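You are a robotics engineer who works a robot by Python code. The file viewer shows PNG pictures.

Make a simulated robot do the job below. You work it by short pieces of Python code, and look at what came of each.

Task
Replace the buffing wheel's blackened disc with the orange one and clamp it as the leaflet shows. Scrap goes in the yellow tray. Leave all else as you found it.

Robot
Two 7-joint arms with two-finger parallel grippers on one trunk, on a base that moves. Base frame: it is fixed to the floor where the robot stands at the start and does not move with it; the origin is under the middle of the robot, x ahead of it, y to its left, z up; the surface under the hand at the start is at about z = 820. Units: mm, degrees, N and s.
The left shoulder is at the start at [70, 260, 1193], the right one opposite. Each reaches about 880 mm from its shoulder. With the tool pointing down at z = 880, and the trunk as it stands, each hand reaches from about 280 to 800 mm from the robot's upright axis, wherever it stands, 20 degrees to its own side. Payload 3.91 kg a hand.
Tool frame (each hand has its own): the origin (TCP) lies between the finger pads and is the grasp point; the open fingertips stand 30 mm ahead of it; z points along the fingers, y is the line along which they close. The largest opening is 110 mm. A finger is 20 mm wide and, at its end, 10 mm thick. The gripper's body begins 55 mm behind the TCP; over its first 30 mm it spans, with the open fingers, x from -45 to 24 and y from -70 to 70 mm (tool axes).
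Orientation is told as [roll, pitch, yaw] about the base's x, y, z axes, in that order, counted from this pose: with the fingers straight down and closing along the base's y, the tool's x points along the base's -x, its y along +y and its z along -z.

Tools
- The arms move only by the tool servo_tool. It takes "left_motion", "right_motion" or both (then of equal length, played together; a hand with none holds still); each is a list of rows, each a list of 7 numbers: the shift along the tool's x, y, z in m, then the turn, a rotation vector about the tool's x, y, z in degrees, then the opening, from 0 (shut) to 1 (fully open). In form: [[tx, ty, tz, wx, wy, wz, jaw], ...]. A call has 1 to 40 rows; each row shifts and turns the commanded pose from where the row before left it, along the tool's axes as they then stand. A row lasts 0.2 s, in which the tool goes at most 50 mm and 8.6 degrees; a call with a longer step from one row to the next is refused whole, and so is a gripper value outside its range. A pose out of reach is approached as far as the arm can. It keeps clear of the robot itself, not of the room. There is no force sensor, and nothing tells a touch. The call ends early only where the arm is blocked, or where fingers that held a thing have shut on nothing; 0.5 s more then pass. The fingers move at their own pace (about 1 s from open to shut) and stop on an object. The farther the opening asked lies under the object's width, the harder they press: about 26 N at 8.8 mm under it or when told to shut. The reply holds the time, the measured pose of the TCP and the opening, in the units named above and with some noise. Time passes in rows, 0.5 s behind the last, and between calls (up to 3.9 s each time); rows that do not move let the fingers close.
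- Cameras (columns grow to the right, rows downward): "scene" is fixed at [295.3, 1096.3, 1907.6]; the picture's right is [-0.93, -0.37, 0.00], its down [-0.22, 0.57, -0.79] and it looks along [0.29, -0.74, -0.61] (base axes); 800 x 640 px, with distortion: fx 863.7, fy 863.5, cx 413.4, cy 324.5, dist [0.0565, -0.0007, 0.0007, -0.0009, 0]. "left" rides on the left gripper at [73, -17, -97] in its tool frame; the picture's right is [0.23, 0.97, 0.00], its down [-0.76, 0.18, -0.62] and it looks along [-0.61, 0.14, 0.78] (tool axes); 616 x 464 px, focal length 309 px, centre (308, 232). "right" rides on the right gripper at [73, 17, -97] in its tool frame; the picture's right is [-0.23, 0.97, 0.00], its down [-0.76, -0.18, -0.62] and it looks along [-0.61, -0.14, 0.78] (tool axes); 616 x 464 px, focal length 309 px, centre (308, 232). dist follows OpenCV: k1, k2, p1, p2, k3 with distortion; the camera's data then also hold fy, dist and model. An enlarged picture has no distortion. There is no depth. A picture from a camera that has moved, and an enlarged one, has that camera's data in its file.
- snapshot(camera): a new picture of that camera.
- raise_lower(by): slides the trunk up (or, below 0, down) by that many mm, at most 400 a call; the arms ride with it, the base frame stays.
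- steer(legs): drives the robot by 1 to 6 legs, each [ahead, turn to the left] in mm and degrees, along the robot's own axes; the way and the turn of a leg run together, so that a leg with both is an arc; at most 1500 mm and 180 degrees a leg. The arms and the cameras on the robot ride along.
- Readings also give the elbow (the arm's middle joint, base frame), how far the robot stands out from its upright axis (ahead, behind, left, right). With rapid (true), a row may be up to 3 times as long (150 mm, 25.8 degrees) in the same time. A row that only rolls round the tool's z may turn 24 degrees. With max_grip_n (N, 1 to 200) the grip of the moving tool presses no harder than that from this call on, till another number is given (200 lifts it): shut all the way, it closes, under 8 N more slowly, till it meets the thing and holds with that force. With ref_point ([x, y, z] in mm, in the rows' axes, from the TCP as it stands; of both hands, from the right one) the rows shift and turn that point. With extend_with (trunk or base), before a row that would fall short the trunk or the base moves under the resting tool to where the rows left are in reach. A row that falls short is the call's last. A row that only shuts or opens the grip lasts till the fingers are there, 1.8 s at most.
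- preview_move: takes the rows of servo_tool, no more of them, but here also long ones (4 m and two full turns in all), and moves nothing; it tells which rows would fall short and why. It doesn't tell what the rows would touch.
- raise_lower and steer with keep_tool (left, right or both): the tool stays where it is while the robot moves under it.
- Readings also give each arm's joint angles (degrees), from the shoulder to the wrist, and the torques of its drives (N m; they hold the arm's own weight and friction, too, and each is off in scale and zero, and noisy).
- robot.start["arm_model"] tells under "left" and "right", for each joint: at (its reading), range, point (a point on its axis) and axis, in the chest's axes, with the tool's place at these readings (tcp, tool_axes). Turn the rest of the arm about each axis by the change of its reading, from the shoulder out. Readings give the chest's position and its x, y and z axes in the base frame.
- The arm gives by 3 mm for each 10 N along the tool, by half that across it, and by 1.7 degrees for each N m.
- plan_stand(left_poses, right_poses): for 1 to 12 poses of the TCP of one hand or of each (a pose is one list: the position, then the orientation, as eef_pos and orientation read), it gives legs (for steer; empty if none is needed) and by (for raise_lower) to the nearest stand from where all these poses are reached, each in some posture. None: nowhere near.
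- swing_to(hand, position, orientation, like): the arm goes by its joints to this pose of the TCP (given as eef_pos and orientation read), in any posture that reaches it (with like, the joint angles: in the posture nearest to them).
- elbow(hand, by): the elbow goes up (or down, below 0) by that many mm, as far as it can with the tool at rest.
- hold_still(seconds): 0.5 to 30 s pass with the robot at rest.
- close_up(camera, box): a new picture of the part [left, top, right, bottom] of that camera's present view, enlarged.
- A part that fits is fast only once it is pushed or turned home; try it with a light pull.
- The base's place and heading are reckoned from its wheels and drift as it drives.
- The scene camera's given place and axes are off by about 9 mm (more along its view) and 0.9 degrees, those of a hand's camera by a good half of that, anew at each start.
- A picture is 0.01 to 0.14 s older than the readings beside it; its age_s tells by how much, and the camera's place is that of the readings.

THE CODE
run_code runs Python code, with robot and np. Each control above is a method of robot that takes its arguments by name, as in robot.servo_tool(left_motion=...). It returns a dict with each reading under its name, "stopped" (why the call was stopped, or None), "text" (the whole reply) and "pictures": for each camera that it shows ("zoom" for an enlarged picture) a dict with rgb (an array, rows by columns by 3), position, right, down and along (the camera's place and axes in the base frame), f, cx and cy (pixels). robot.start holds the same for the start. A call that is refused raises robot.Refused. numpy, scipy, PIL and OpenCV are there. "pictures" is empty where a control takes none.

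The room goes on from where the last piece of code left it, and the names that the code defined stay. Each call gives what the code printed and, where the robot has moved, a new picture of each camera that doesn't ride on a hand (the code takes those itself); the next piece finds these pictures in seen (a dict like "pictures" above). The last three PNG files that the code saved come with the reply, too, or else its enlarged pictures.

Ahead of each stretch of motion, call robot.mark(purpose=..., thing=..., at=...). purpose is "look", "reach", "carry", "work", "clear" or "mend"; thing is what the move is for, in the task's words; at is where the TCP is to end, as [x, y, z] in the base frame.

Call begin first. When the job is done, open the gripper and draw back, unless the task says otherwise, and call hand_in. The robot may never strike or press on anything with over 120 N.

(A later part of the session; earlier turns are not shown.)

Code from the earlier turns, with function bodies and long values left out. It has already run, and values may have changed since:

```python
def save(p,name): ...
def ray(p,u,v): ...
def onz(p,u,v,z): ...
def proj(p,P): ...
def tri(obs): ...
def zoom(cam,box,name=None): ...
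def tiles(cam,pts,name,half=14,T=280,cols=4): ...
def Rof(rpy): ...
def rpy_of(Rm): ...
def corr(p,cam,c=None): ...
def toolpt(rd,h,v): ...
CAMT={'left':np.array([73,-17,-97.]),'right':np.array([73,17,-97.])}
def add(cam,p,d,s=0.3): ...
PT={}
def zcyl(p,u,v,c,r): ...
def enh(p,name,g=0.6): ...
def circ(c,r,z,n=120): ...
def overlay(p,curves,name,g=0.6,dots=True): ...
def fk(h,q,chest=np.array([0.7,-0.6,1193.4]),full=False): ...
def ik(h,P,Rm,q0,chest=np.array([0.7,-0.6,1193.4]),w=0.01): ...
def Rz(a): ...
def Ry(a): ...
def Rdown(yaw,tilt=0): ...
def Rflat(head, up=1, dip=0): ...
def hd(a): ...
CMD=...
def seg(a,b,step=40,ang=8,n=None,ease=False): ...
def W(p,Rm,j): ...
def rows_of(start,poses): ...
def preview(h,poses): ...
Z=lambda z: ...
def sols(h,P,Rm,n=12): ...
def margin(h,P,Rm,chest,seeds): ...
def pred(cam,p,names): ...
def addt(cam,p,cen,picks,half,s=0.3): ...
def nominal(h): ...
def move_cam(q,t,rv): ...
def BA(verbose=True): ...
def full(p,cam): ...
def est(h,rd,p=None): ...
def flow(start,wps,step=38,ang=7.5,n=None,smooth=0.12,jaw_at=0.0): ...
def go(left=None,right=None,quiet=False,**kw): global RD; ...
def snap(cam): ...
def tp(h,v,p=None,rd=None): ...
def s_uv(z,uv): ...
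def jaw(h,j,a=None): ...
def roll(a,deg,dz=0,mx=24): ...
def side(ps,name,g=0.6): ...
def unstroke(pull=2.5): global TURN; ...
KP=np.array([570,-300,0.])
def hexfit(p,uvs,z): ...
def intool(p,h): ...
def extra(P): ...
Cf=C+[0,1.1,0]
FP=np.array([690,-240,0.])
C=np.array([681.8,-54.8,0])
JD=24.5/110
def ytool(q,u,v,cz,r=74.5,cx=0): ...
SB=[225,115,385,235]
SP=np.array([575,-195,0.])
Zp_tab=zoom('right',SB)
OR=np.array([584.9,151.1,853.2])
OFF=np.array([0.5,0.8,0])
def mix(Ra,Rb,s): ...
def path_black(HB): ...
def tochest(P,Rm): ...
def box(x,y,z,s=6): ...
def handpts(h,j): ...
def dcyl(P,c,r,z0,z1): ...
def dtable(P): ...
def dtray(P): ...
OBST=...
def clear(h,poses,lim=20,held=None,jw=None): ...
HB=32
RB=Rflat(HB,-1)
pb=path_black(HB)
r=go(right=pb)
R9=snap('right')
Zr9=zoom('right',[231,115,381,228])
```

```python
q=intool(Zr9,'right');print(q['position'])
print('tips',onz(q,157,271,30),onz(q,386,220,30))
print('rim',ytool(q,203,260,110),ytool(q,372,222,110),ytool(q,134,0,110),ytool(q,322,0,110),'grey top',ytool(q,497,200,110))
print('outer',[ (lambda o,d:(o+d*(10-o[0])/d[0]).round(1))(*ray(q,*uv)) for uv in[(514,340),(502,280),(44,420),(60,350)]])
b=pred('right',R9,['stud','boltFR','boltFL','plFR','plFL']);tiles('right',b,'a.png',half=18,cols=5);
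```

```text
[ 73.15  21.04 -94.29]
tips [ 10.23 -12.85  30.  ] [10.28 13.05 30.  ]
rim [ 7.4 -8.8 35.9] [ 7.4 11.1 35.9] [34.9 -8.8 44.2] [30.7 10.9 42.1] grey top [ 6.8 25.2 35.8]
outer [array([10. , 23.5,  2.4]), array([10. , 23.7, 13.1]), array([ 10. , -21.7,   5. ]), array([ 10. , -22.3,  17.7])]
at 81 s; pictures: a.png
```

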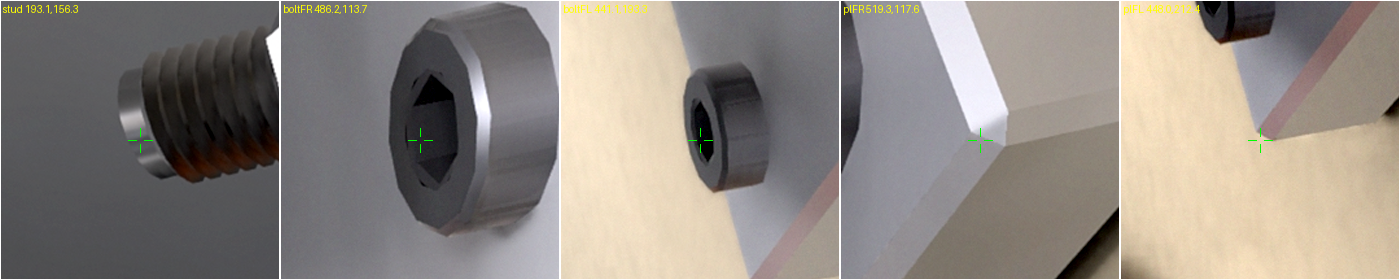

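```python
addt('right',R9,b,dict(stud=(139,124),boltFR=(151,130),boltFL=(142,129),plFR=(133,130),plFL=(137,131)),18,0.35);BA(False);print(PT['stud'],PT['hexO'])
ZB=922.8;BP=C+OFF+Z(ZB)-81*hd(HB)
robot.mark(purpose='reach',thing='blackened disc',at=BP.tolist())
p=[W(C+OFF+Z(ZB)-106*hd(HB),RB,JD)];p+=seg(p[-1],W(BP,RB,JD),n=3);p+=[p[-1]]+jaw('right',0,p[-1])
go(right=p);Rb0=snap('right')
robot.mark(purpose='carry',thing='blackened disc',at=(BP+Z(110)).tolist())
p=[W(BP+Z(z),RB,0) for z in(3,9,17,27,39,52,66,84,100,110)]
go(right=p);Rb1=snap('right');Sb1=zoom('scene',[392,250,525,356])
side([Rb0,Rb1],'a.png');enh(Sb1,'b.png')
```

```text
scene [  0.43   0.66 -14.76  -0.35  -0.7    0.24] [3.08 3.33 3.95 0.12 0.11 0.1 ]
left [0.32 2.02 6.36 0.56 0.14 0.13] [0.75 0.74 0.8  0.14 0.12 0.1 ]
right [ 3.66 -2.75  1.48 -0.13 -0.46  0.42] [0.48 0.59 0.72 0.11 0.08 0.09]
base [0.2  0.48 0.13]
cost 26.79771481218302 [('left', 'boltFR', [2.1, -0.6]), ('left', 'plFR', [-2.5, 0.7])] tips [ 0.9 -0.1  0.3 -0.3  0.1  0.1 -0.3  0.2]
[ 682.1   -54.89 1004.55] [584.97 151.17 863.44]
t=82.7 right pos [614.  -96.9 923.2] err [0.4 0.  0.4] rot [-0.2 -0.  -0. ] open 19.7
    q [36.0, 47.9, -98.8, 103.3, 63.9, -16.5, -45.8] tau [11.21, 7.43, 5.26, 3.41, 1.48, 0.79, 0.12]
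t=85.3 right pos [ 613.6  -97.  1032.1] err [-0.  -0.1 -0.7] rot [ 0.1  0.1 -0. ] open 19.7
    q [43.7, 55.5, -96.2, 122.6, 60.2, -27.7, -52.6] tau [11.88, 6.73, 6.88, 5.23, 1.65, 1.09, 0.15]
at 85 s; pictures: scene, a.png, b.png
```

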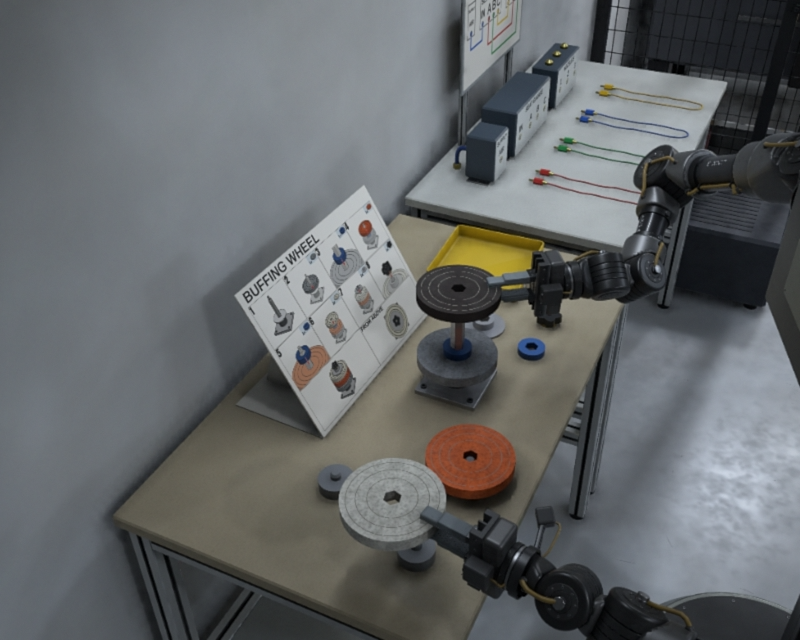

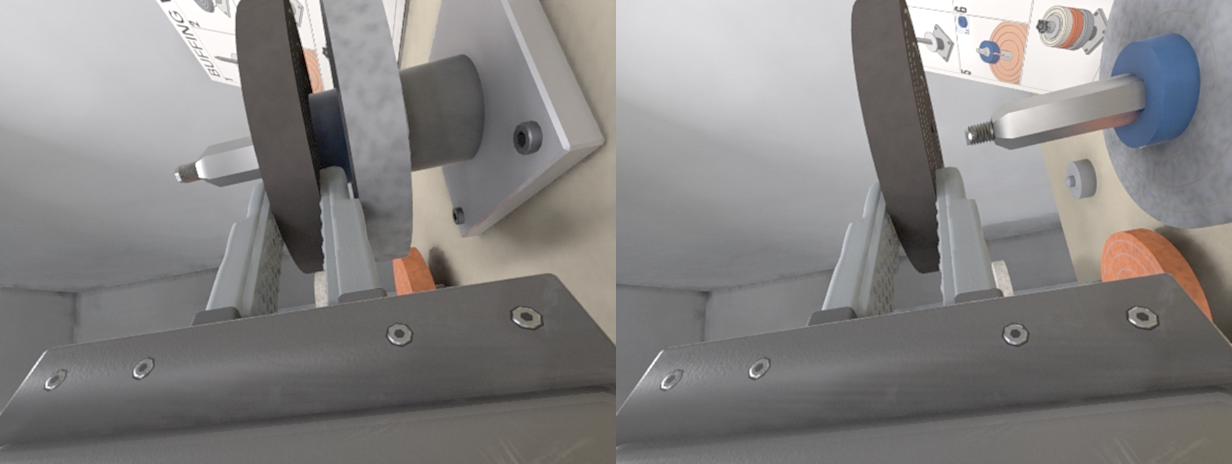

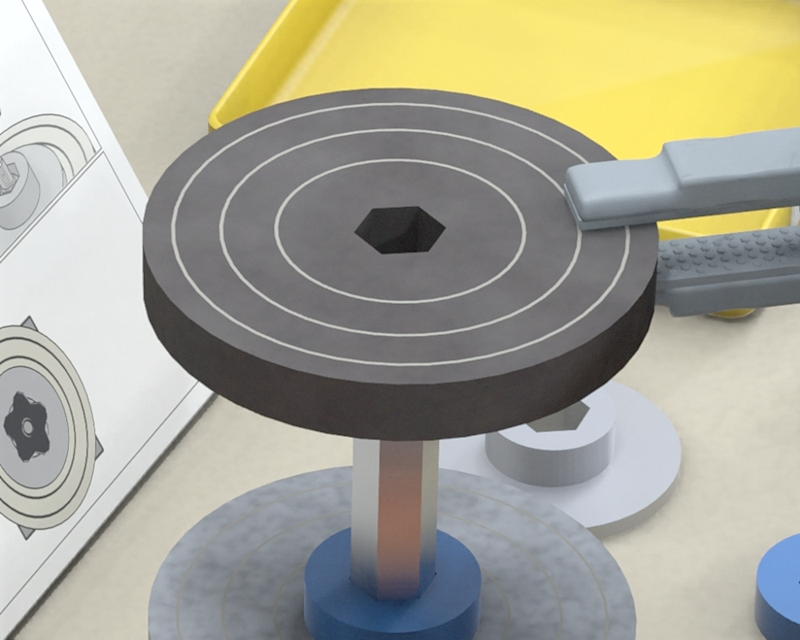

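```python
DB=[270,85,373,162];Zb1=zoom('right',DB);enh(Zb1,'a.png',0.45)
BH=[(372,208),(418,206),(446,229),(428,252),(380,254),(354,231)];hexfit(corr(Sb1,'scene'),BH,1043)
t=np.linspace(0,2*np.pi,60);DISC=np.vstack([np.stack([74.5*np.cos(t),0*t+y,81+74.5*np.sin(t)],1) for y in(-10,10)])
HT=8;far=np.array([840,-434,827.0])
def at(pt_tool,pt_world,Rm,j): return W(np.array(pt_world)-Rm@np.array(pt_tool,float),Rm,j)
A=at([0,10,155.5],far,Rflat(HT,-1,20),0)
pt=flow(CMD['right'],[W([640,-270,1025],Rflat(20,-1,6),0),W(A[0]+[-4,0,50],Rflat(HT,-1,18),0),W(A[0]+Z(6),A[1],0)])+[W(A[0]+Z(2),A[1],0),A]
print(A[0],len(pt));clear('right',pt,25,DISC,20)
JO=48/110
N=far-145*hd(HT)   # below the disc's near edge
def tipat(s,z,dip): return at([0,24,30],N*[1,1,0]+s*hd(HT)+Z(z),Rflat(HT,-1,dip),JO)
rel=[W(A[0],A[1],JO)];print('tip',A[0]+A[1]@[0,24,30],N)
rel+=flow(rel[0],[tipat(10,844,35),tipat(-9,842,47)],step=12,ang=6)
clear('right',rel,25);print([(p[0]+p[1]@[0,24,30]).round(0).tolist() for p in rel])
preview('right',pt+rel);
```

```text
hex centre [ 682.65  -54.91 1043.  ] R [13.4 13.2 13.4 13.5 13.3 13.2] corner angle 24.9
[ 698.69 -453.86  889.58] 15
{'finger-tray': (24.5, 14), 'body-tray': (14.2, 14), 'held-table': (5.0, 14), 'held-tray': (2.0, 14), 'held-wheel': (12.9, 2)}
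tip [ 718.47 -451.08  856.77] [ 696.41 -454.18  827.  ]
{'finger-table': (13.1, 5), 'finger-tray': (3.9, 6), 'body-tray': (14.2, 0)}
[[718.0, -451.0, 857.0], [717.0, -451.0, 854.0], [713.0, -452.0, 848.0], [708.0, -453.0, 845.0], [701.0, -454.0, 843.0], [692.0, -455.0, 842.0], [687.0, -455.0, 842.0]]
every row is in reach
at 85 s; pictures: scene, a.png
```

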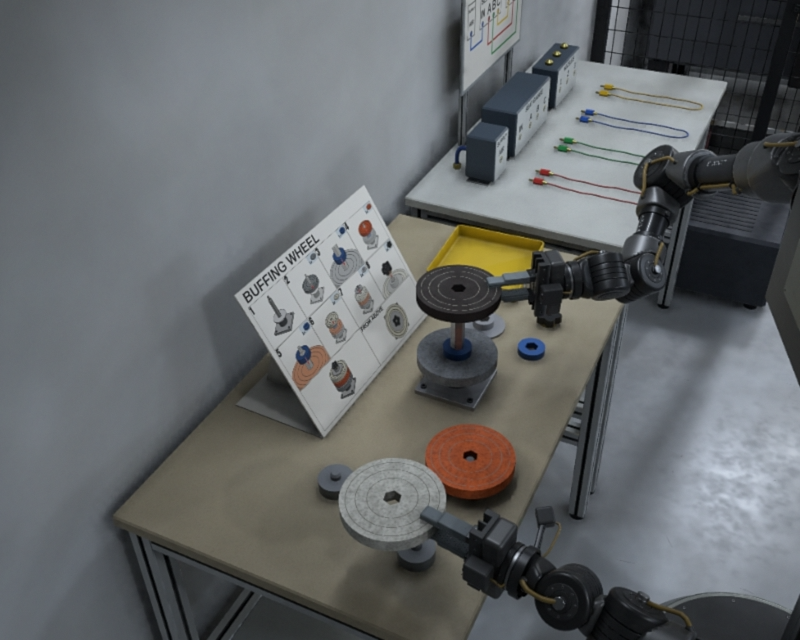

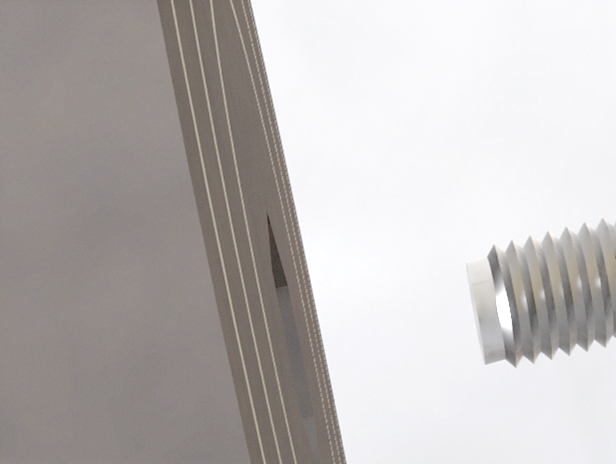

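```python
far=np.array([837,-434,827.5]);A=at([0,10,155.5],far,Rflat(HT,-1,20),0)
pt=flow(CMD['right'],[W([640,-270,1028],Rflat(20,-1,5),0),W(A[0]+[-4,0,50],Rflat(HT,-1,18),0),W(A[0]+Z(8),A[1],0)])+[W(A[0]+Z(3),A[1],0),A]
robot.mark(purpose='carry',thing='blackened disc to the yellow tray',at=A[0].tolist())
go(right=pt)
Rt=snap('right');q=corr(Rt,'right')
sq=lambda h,z:np.vstack([np.linspace([751+a*h,-448+b*h,z],[751+c*h,-448+d*h,z],30) for a,b,c,d in[(-1,-1,1,-1),(1,-1,1,1),(1,1,-1,1),(-1,1,-1,-1)]])
overlay(q,[sq(104,855),sq(100,825)],'a.png');enh(zoom('scene',[420,195,580,323]),'b.png')
```

```text
t=89.5 right pos [ 695.2 -454.7  891.7] err [-0.5 -0.8  1.6] rot [-0.  0. -0.] open 19.7
    q [41.3, 75.3, -100.4, 84.2, 39.4, -16.2, -0.6] tau [9.47, 14.48, 6.48, -0.26, 2.61, 0.0, 0.12]
at 89 s; pictures: scene, a.png, b.png
```

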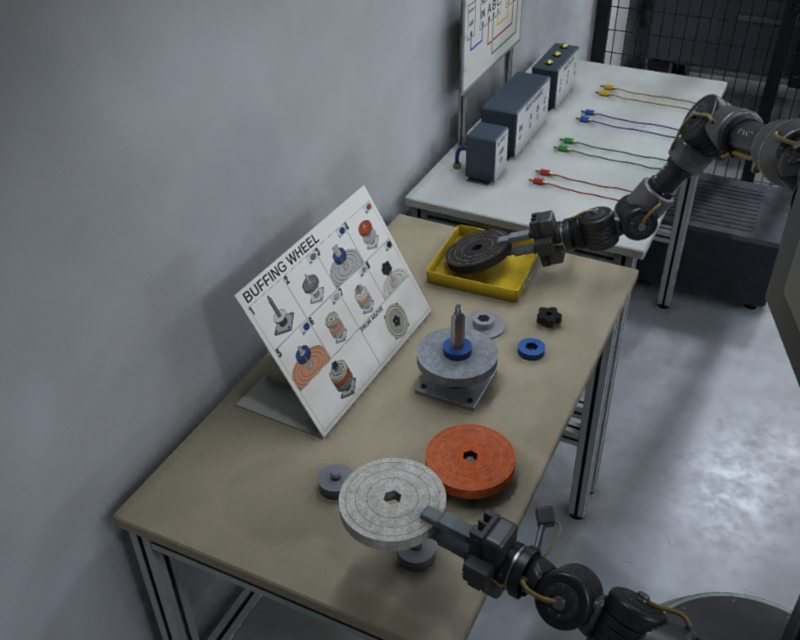

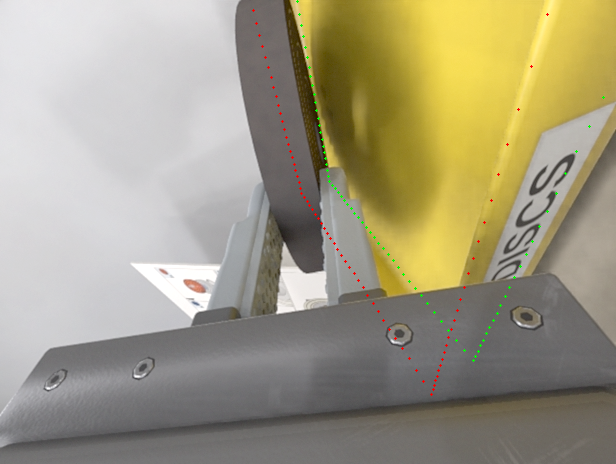

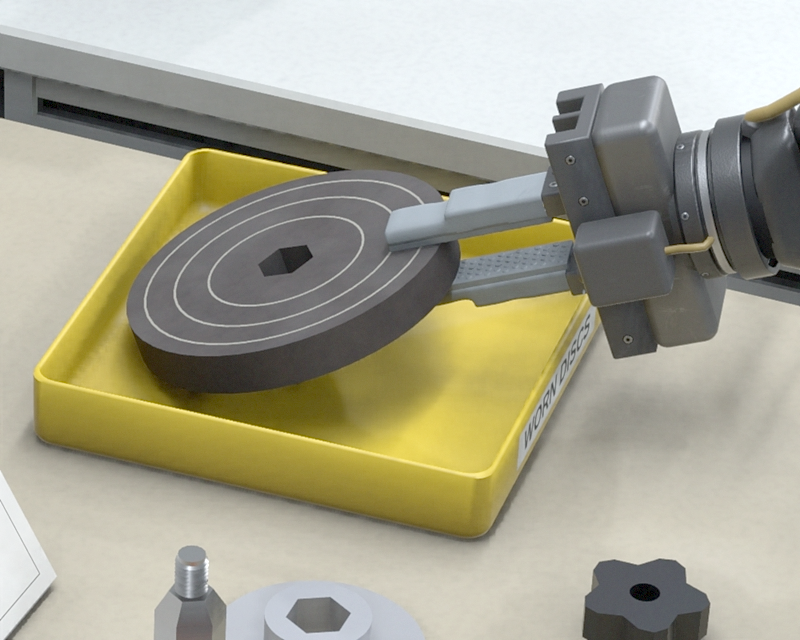

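```python
N=far-145*hd(HT)
rel=[W(A[0]-Z(2),A[1],0),W(A[0]-Z(2),A[1],JO)]
rel+=flow(rel[-1],[tipat(10,845,36),tipat(-10,844,50)],step=12,ang=6)
rel+=[tipat(-14,851,50),tipat(-24,870,47),tipat(-38,890,42)]
clear('right',rel[1:],25);preview('right',rel)
robot.mark(purpose='clear',thing='blackened disc in the yellow tray',at=rel[-1][0].tolist())
go(right=rel)
enh(zoom('scene',[420,195,580,323]),'b.png')
```

```text
{'finger-table': (14.7, 4), 'finger-tray': (4.2, 6), 'body-tray': (16.3, 0)}
every row is in reach
t=93.0 right pos [ 648.1 -460.2  927.7] err [-1.5  0.1 -0.2] rot [-0.  -0.  -0.2] open 47.9
    q [54.3, 89.1, -94.3, 101.9, -2.4, -19.1, 6.3] tau [6.65, 12.25, 7.23, 0.58, 1.73, 0.0, 0.17]
at 93 s; pictures: scene, b.png
```

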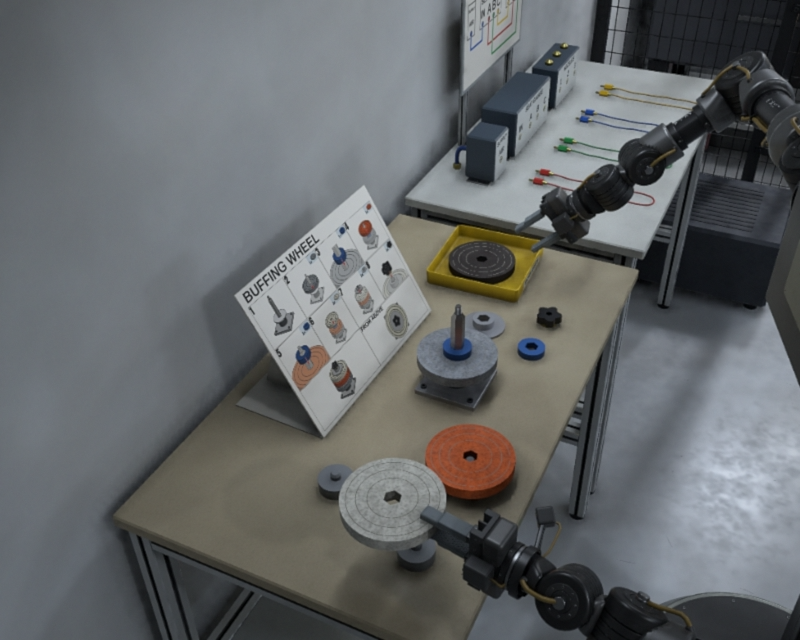

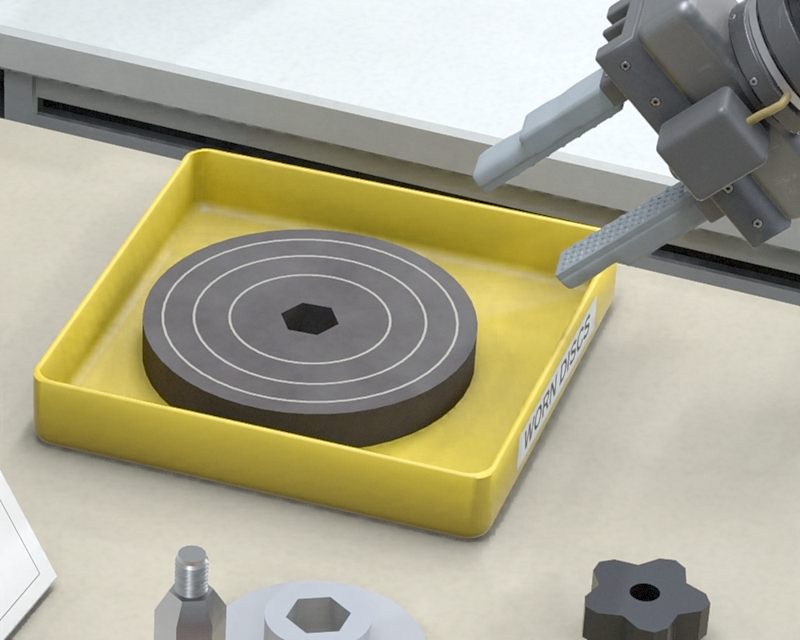

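```python
OR=np.array([585.0,151.2,853.3]);JO2=27/110
for HO in(8,11,14,17):
    print(HO);clear('right',[W(OR-81*hd(HO),Rflat(HO,-1),JO2)],30)
HO=12;RO=Rflat(HO,-1)
po=flow(CMD['right'],[W([560,-260,940],Rflat(12,-1,14),JO2),W([500,30,915],Rflat(HO,-1,1),JO2),W(OR+OFF+Z(22)-122*hd(HO),RO,JO2),W(OR+OFF+Z(0.5)-117*hd(HO),RO,JO2)])+[W(OR+OFF-110*hd(HO),RO,JO2)]
print(len(po));clear('right',po,30)
HP=HO-16.7
preview('right',po+[W(OR-81*hd(HO),RO,0),W(OR+Z(40)-81*hd(HO),RO,0),W(OR+Z(150)-81*hd(HO),RO,0),W(C+Z(1033)-81*hd(HP),Rflat(HP,-1),0),W(C+Z(923)-81*hd(HP),Rflat(HP,-1),0),W(C+Z(923)-120*hd(HP),Rflat(HP,-1),0)]);
Ze=corr(zoom('scene',[470,370,603,476]),'scene');overlay(Ze,[np.array([[452+(y+277)*0.0605,y,822] for y in range(-200,300,10)])],'a.png')
```

```text
8
{'finger-table': (3.8, 0), 'finger-orange': (3.4, 0), 'body-table': (22.3, 0)}
11
{'finger-table': (3.8, 0), 'finger-orange': (3.4, 0), 'body-table': (19.6, 0), 'cam-table': (27.7, 0)}
14
{'finger-table': (3.8, 0), 'finger-orange': (3.4, 0), 'body-table': (16.6, 0), 'cam-table': (20.0, 0)}
17
{'finger-table': (3.8, 0), 'finger-orange': (3.4, 0), 'body-table': (13.2, 0), 'cam-table': (11.9, 0)}
20
{'finger-table': (3.8, 19), 'finger-orange': (5.9, 19)}
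every row is in reach
at 93 s; pictures: scene, a.png
```

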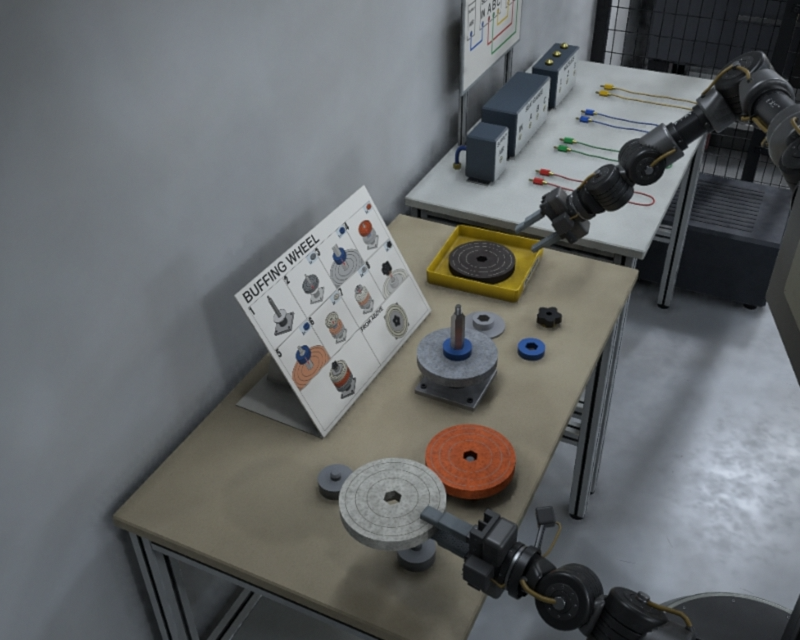

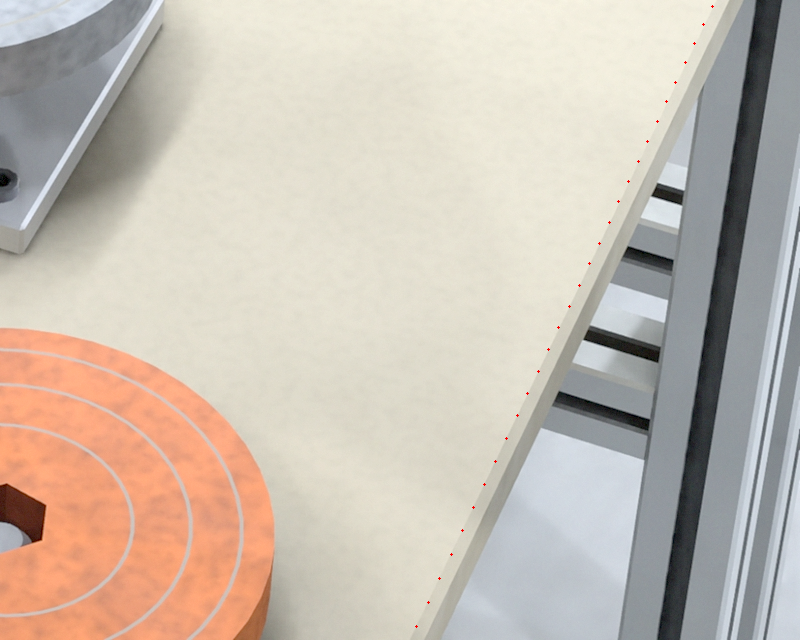

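```python
HO=14;RO=Rflat(HO,-1);JO2=26/110
po=flow(CMD['right'],[W([560,-260,940],Rflat(12,-1,14),JO2),W([500,30,915],Rflat(HO,-1,1),JO2),W(OR+OFF+Z(22)-122*hd(HO),RO,JO2),W(OR+OFF+Z(2)-117*hd(HO),RO,JO2)])+[W(OR+OFF-110*hd(HO),RO,JO2)]
clear('right',po,30);preview('right',po)
robot.mark(purpose='reach',thing='orange disc',at=(OR-81*hd(HO)).tolist())
r=go(right=po);print(r['right_elbow'],r['chest position'])
R10=snap('right');Zr10=zoom('right',[231,115,381,228]);side([R10,Zr10],'a.png',0.5)
So0=zoom('scene',[420,400,580,528]);enh(So0,'c.png')
```

```text
{'finger-table': (4.3, 18), 'finger-orange': (5.6, 18)}
every row is in reach
t=97.2 right pos [478.  126.5 854.7] err [-0.8  1.1  1.4] rot [ 0.  -0.1 -0.2] open 25.7
    q [4.0, -4.0, -65.2, 79.4, 67.6, 0.4, -84.3] tau [5.66, -7.96, 0.2, 6.82, 0.1, 1.05, 0.04]
[182.9, -162.2, 906.8] [20.1, 3.9, 1280.5]
at 97 s; pictures: scene, a.png, c.png
```

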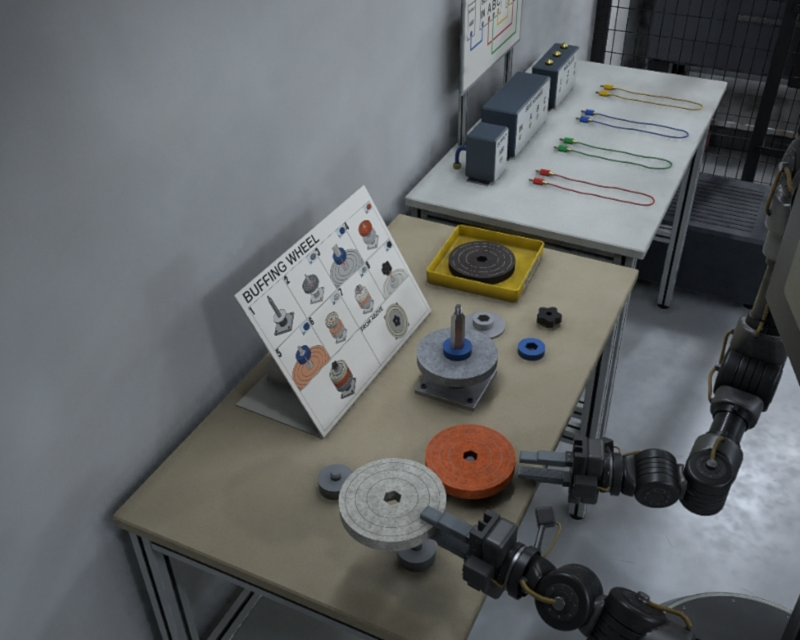

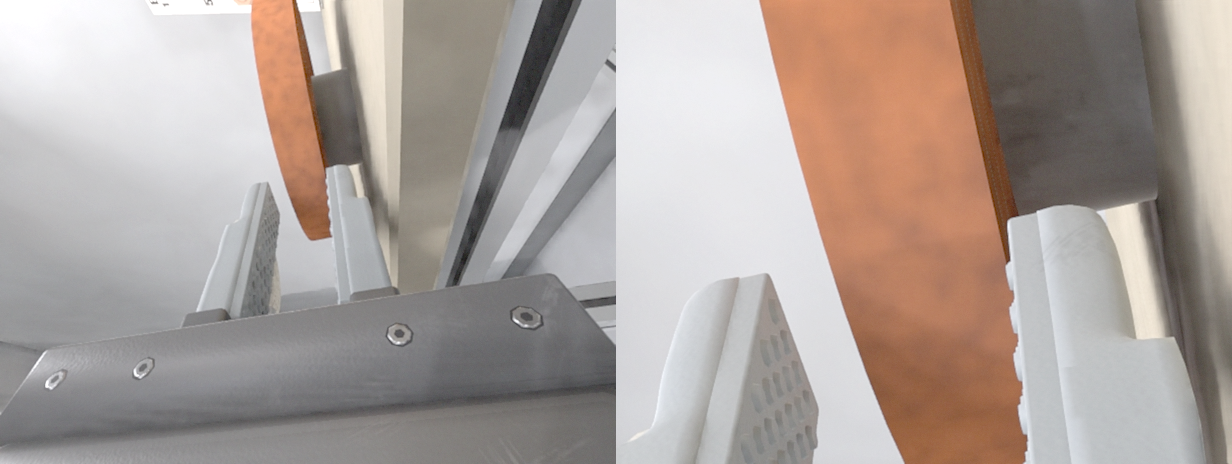

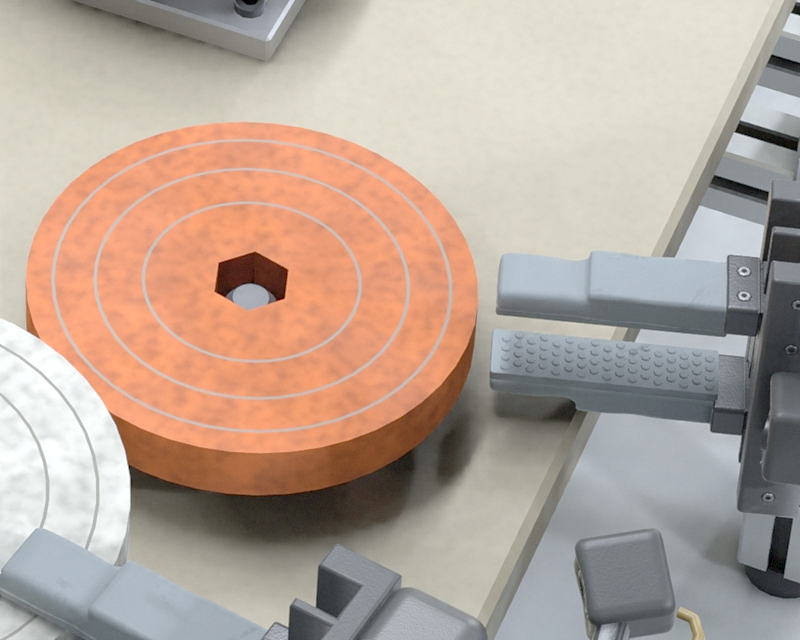

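```python
q=intool(Zr10,'right');print('tips',onz(q,150,273,30),onz(q,391,219,30),'rim',ytool(q,212,260,110),ytool(q,380,222,110))
O2=OR+OFF-Z(1.9);OP=O2-81*hd(HO)
p=[W(O2-106*hd(HO),RO,JO2)];p+=seg(p[-1],W(OP,RO,JO2),n=3);p+=[p[-1]]+jaw('right',0,p[-1])
go(right=p);Ro0=snap('right')
HP=HO-16.7;RP=Rflat(HP,-1);PP=C+OFF+Z(ZB)-81*hd(HP)
p=[W(OP+Z(z),RO,0) for z in(4,12,24)]
p+=flow(p[-1],[W(OP+Z(80),RO,0),W(OP*[.7,.7,0]+PP*[.3,.3,0]+Z(1022),mix(RO,RP,0.3),0),W(PP+Z(110),RP,0)])
OBST.pop('orange');OBST['wheel']=lambda P:np.minimum(dcyl(P,C,75,820,900),dcyl(P,C,13,820,1005))
DISCF=np.vstack([DISC*[s,1,s]+[0,0,81*(1-s)] for s in np.linspace(0.1,1,10)])
clear('right',p[2:],30,DISCF,20);preview('right',p)
robot.mark(purpose='carry',thing='orange disc',at=(PP+Z(110)).tolist())
go(right=p);Ro1=snap('right');So1=zoom('scene',[392,250,525,356]);Zo1=zoom('right',DB)
side([Rb1,Ro1],'a.png');side([Sb1,So1],'b.png');side([Zb1,Zo1],'c.png',0.5)
```

```text
tips [ 10.16 -13.79  30.  ] [10.29 13.47 30.  ] rim [ 7.1 -7.9 35.8] [ 7.2 11.8 35.9]
t=98.8 right pos [506.6 132.7 850.6] err [-0.3  0.3 -0.8] rot [-0.1  0.1 -0. ] open 19.6
    q [6.7, -4.8, -62.9, 75.6, 65.1, -0.5, -82.1] tau [6.61, -8.28, 0.09, 5.87, 0.16, 0.71, 0.12]
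{'finger-table': (28.1, 0), 'body-table': (16.1, 0), 'cam-table': (23.1, 0), 'held-wheel': (16.6, 8)}
every row is in reach
t=101.9 right pos [ 600.6  -51.1 1033.1] err [-0.8 -0.9  0.3] rot [ 0.2 -0.   0.3] open 19.6
    q [8.8, 5.1, -42.5, 119.3, 68.6, -22.8, -115.2] tau [9.91, -2.88, 0.92, 6.76, -1.21, 1.4, 0.22]
at 102 s; pictures: scene, a.png, b.png, c.png
```

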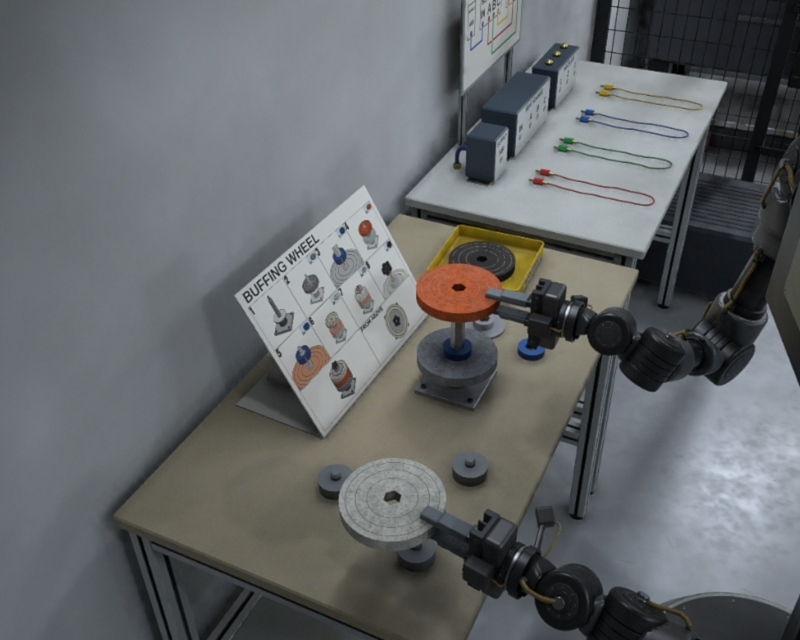

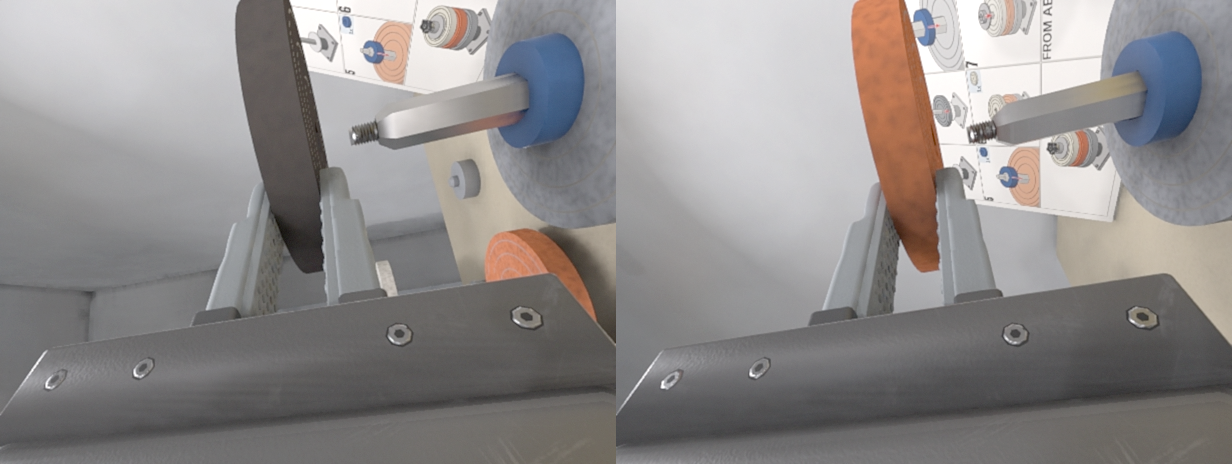

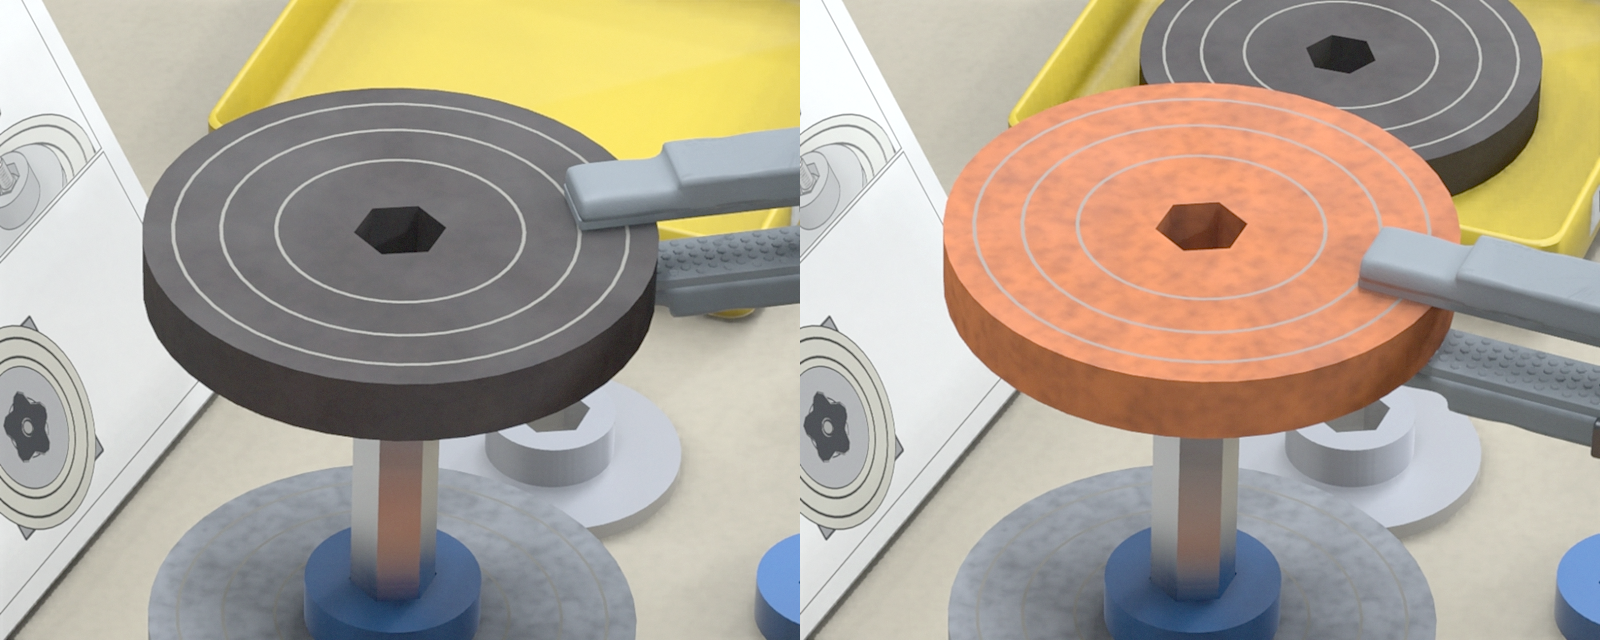

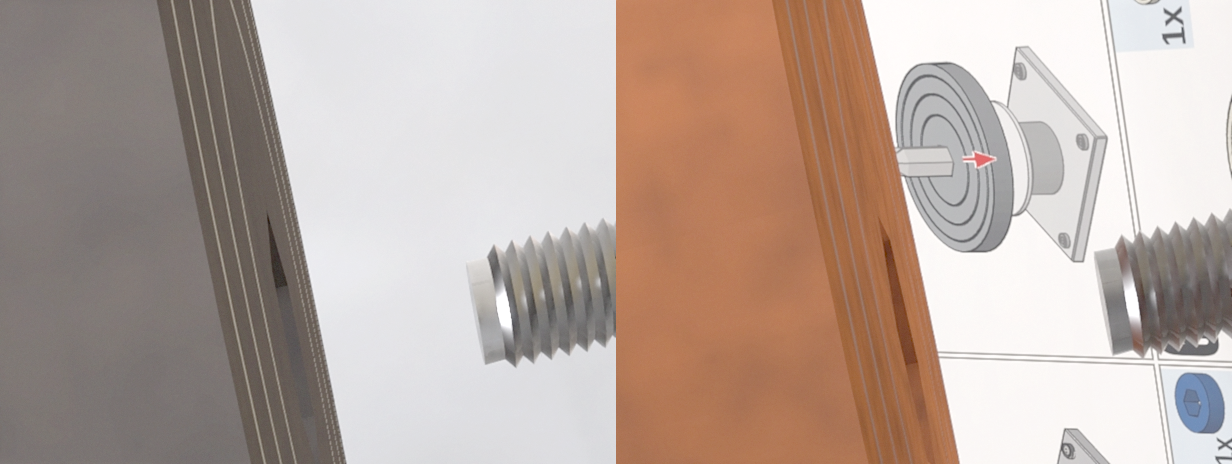

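```python
PP=PP+[0.2,-0.4,0]
robot.mark(purpose='carry',thing='orange disc onto the shaft',at=PP.tolist())
go(right=[W(PP*[1,1,0]+Z(z),RP,0) for z in(1025,1010,998,991,986,981,976)])
Ro2=snap('right');side([Ro1,Ro2],'a.png');enh(zoom('scene',[392,270,525,376]),'b.png')
```

```text
t=103.7 right pos [601.4 -51.2 976.5] err [-0.2 -0.6  0.5] rot [ 0.2 -0.   0.3] open 19.6
    q [6.4, 7.9, -44.4, 110.1, 66.4, -17.3, -102.9] tau [9.04, -1.77, 1.27, 7.22, -0.54, 1.47, 0.08]
at 104 s; pictures: scene, a.png, b.png
```

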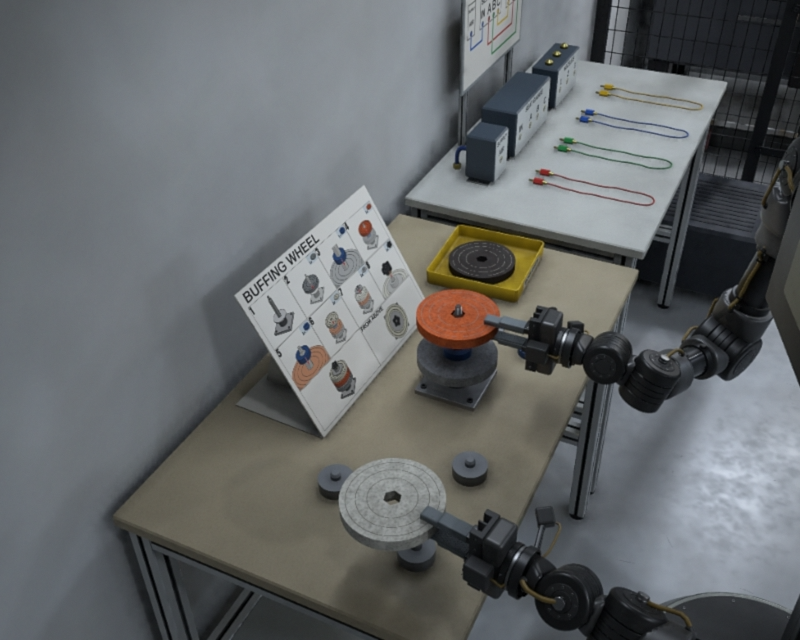

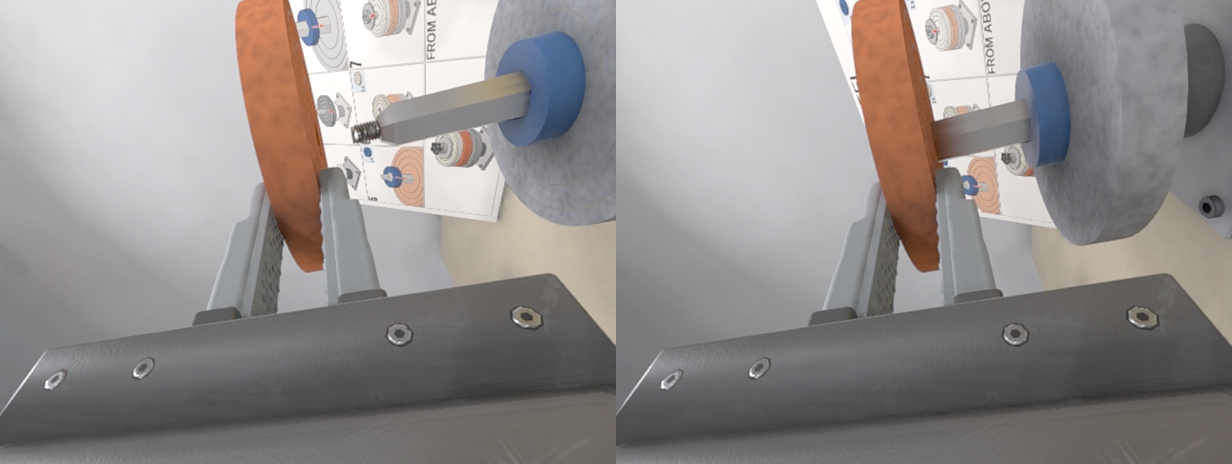

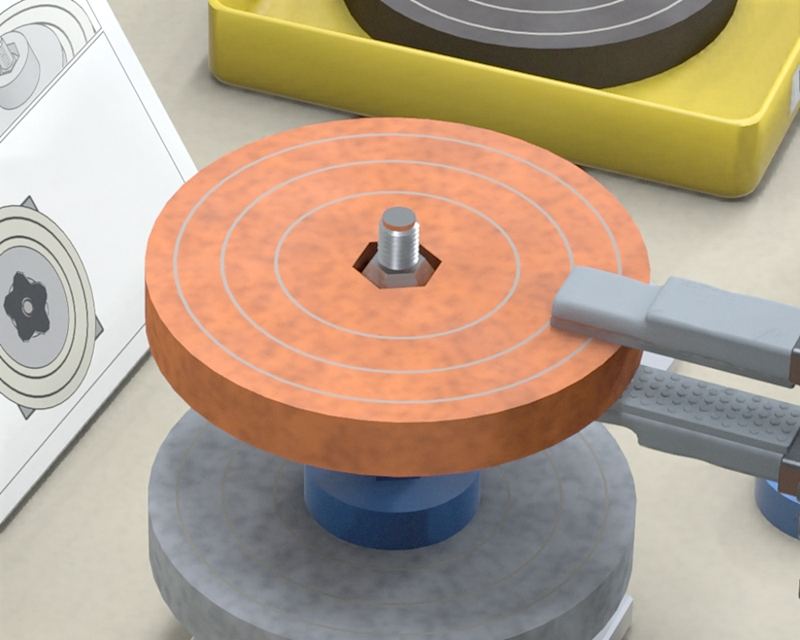

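```python
go(right=[W(PP*[1,1,0]+Z(z),RP,0) for z in(968,956,944,934,927,923.5,922.2)])
Ro3=snap('right');side([Rb0,Ro3],'a.png');Zo3=zoom('right',[231,115,381,228]);enh(Zo3,'b.png')
# next: open, withdraw, turn down to the spacer
a0=CMD['right']
ps=[W(a0[0],RP,JD),W(a0[0]-10*hd(HP),RP,JD),W(a0[0]-26*hd(HP),RP,JD),W(a0[0]-42*hd(HP),RP,JD)]
ps+=flow(ps[-1],[W([552,-120,932],mix(RP,Rdown(105),0.35),0.65),W([570,-185,915],mix(RP,Rdown(105),0.85),0.65),W(SP+Z(885),Rdown(105),0.65),W(SP+Z(854),Rdown(105),0.65)])
OBST['wheel']=lambda P:np.minimum(dcyl(P,C,75,820,934),dcyl(P,C,13,820,1005))
print(len(ps));clear('right',ps[3:-2],30);preview('right',ps+[W(SP+Z(1040),Rdown(105),0),W(Cf+Z(1050),Rdown(105),0),W(Cf+Z(966),Rdown(105),0)]);
```

```text
t=105.4 right pos [601.1 -51.8 924.1] err [-0.5 -1.2  1.9] rot [ 0.2 -0.   0.3] open 19.6
    q [4.6, 8.2, -44.4, 100.5, 63.9, -11.7, -92.9] tau [7.96, -1.85, 1.19, 7.04, 0.01, 1.38, 0.15]
18
{'finger-wheel': (17.3, 0), 'finger-spacer': (29.4, 12)}
right hand would fall short: row 11, 12, 13, 14, 15, 16, 17, 18, 19, 20, 21 (row 11: joint 5 at its end (1 is at the shoulder); short by 15.0 mm and 9.0 degrees; another posture of the arm reaches the last pose; with extend_with the robot looks for a place from which the rows are in reach)
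at 106 s; pictures: scene, a.png, b.png
```

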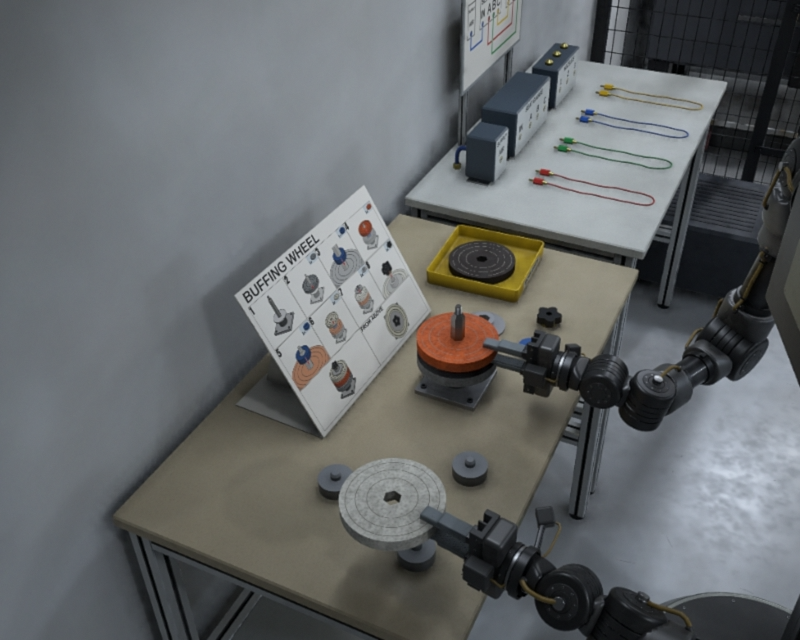

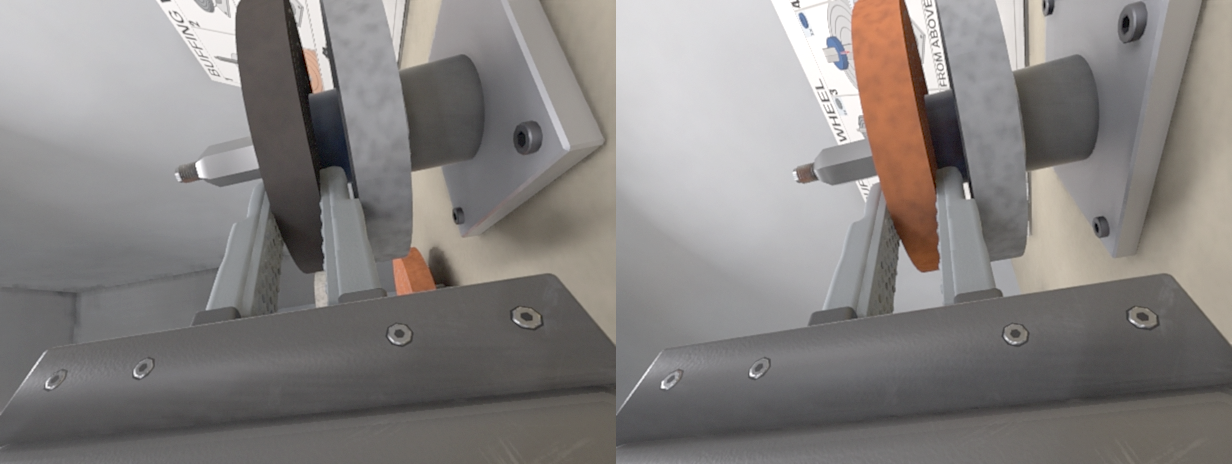

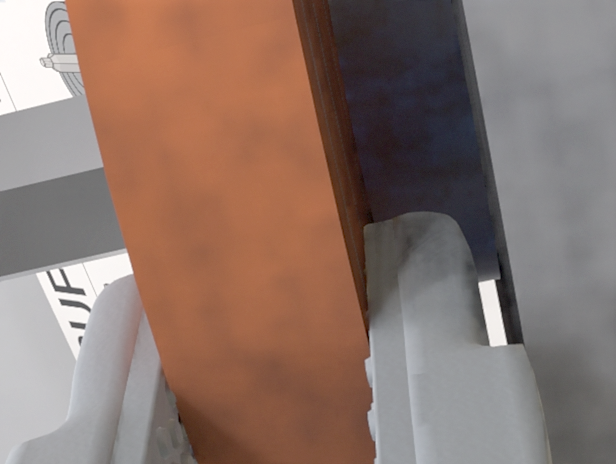

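```python
ps0=ps[:4];RS=Rdown(105)
tail=[W(SP+Z(885),RS,0.65),W(SP+Z(854),RS,0.65)]
var={}
for hh in(25,40,60):
    var[f'h{hh}']=[W([555,-130,935],mix(Rflat(hh,-1),RS,0.15),0.65),W([570,-185,915],mix(Rflat(hh,-1),RS,0.85),0.65)]
    var[f'h{hh}b']=[W([555,-140,935],mix(Rflat(hh,-1),RS,0.4),0.65),W([570,-185,915],mix(Rflat(hh,-1),RS,0.9),0.65)]
PV={}
for k,w in var.items():
  for ang in(7.5,4.5):
    p=ps0+flow(ps0[-1],w+tail,ang=ang);PV[k,ang]=p
    if len(p)<=38:
        print(k,ang,len(p),robot.preview_move(right_motion=rows_of(CMD['right'],p+[W(Cf+Z(1050),RS,0),W(Cf+Z(966),RS,0)]))['text'][:190])
```

```text
h25 7.5 21 every row is in reach
h25 4.5 30 every row is in reach
h25b 7.5 19 every row is in reach
h25b 4.5 28 every row is in reach
h40 7.5 22 every row is in reach
h40 4.5 33 every row is in reach
h40b 7.5 20 every row is in reach
h40b 4.5 30 every row is in reach
h60 7.5 25 every row is in reach
h60 4.5 38 every row is in reach
h60b 7.5 22 every row is in reach
h60b 4.5 33 every row is in reach
at 106 s; pictures: scene
```

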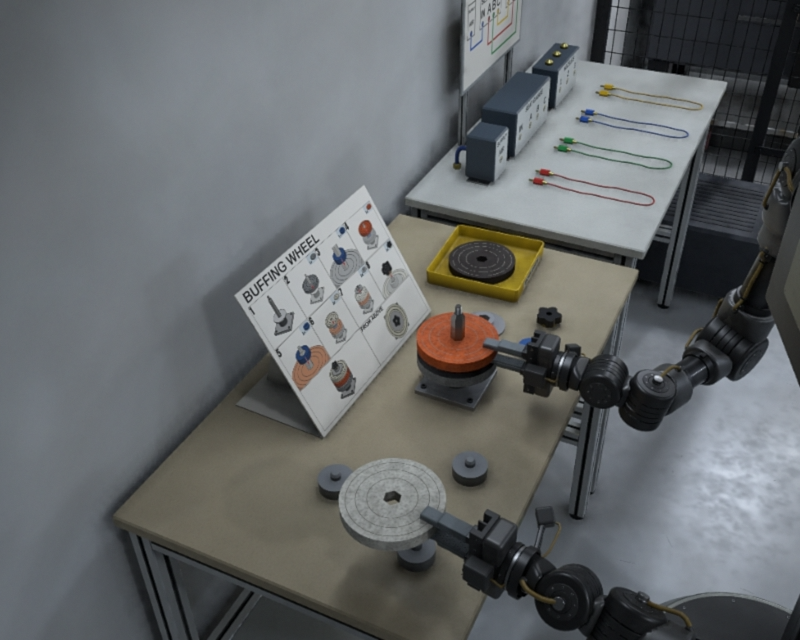

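```python
p=PV['h40b',7.5]
p=[W(x[0]+Z(0.4),x[1],x[2]) for x in p[:4]]+p[4:-1]+[W(SP+Z(858),RS,0.65),W(SP+Z(854),RS,0.65)]
clear('right',p[3:],30)
robot.mark(purpose='reach',thing='blue spacer',at=[575,-195,854])
go(right=p)
Zp2=zoom('right',SB);side([Zp_tab,Zp2],'a.png');enh(zoom('scene',[400,260,580,404]),'b.png')
```

```text
{'finger-table': (2.0, 17), 'finger-wheel': (17.3, 0), 'finger-spacer': (8.8, 16)}
t=110.5 right pos [ 573.2 -195.4  853.3] err [-1.8 -0.4 -0.7] rot [-0.  -0.2  0.2] open 71.2
    q [72.8, 47.5, -96.4, 98.4, -72.5, -14.3, 50.6] tau [16.74, 2.76, 7.07, 1.35, 0.03, -0.06, 0.14]
at 110 s; pictures: scene, a.png, b.png
```

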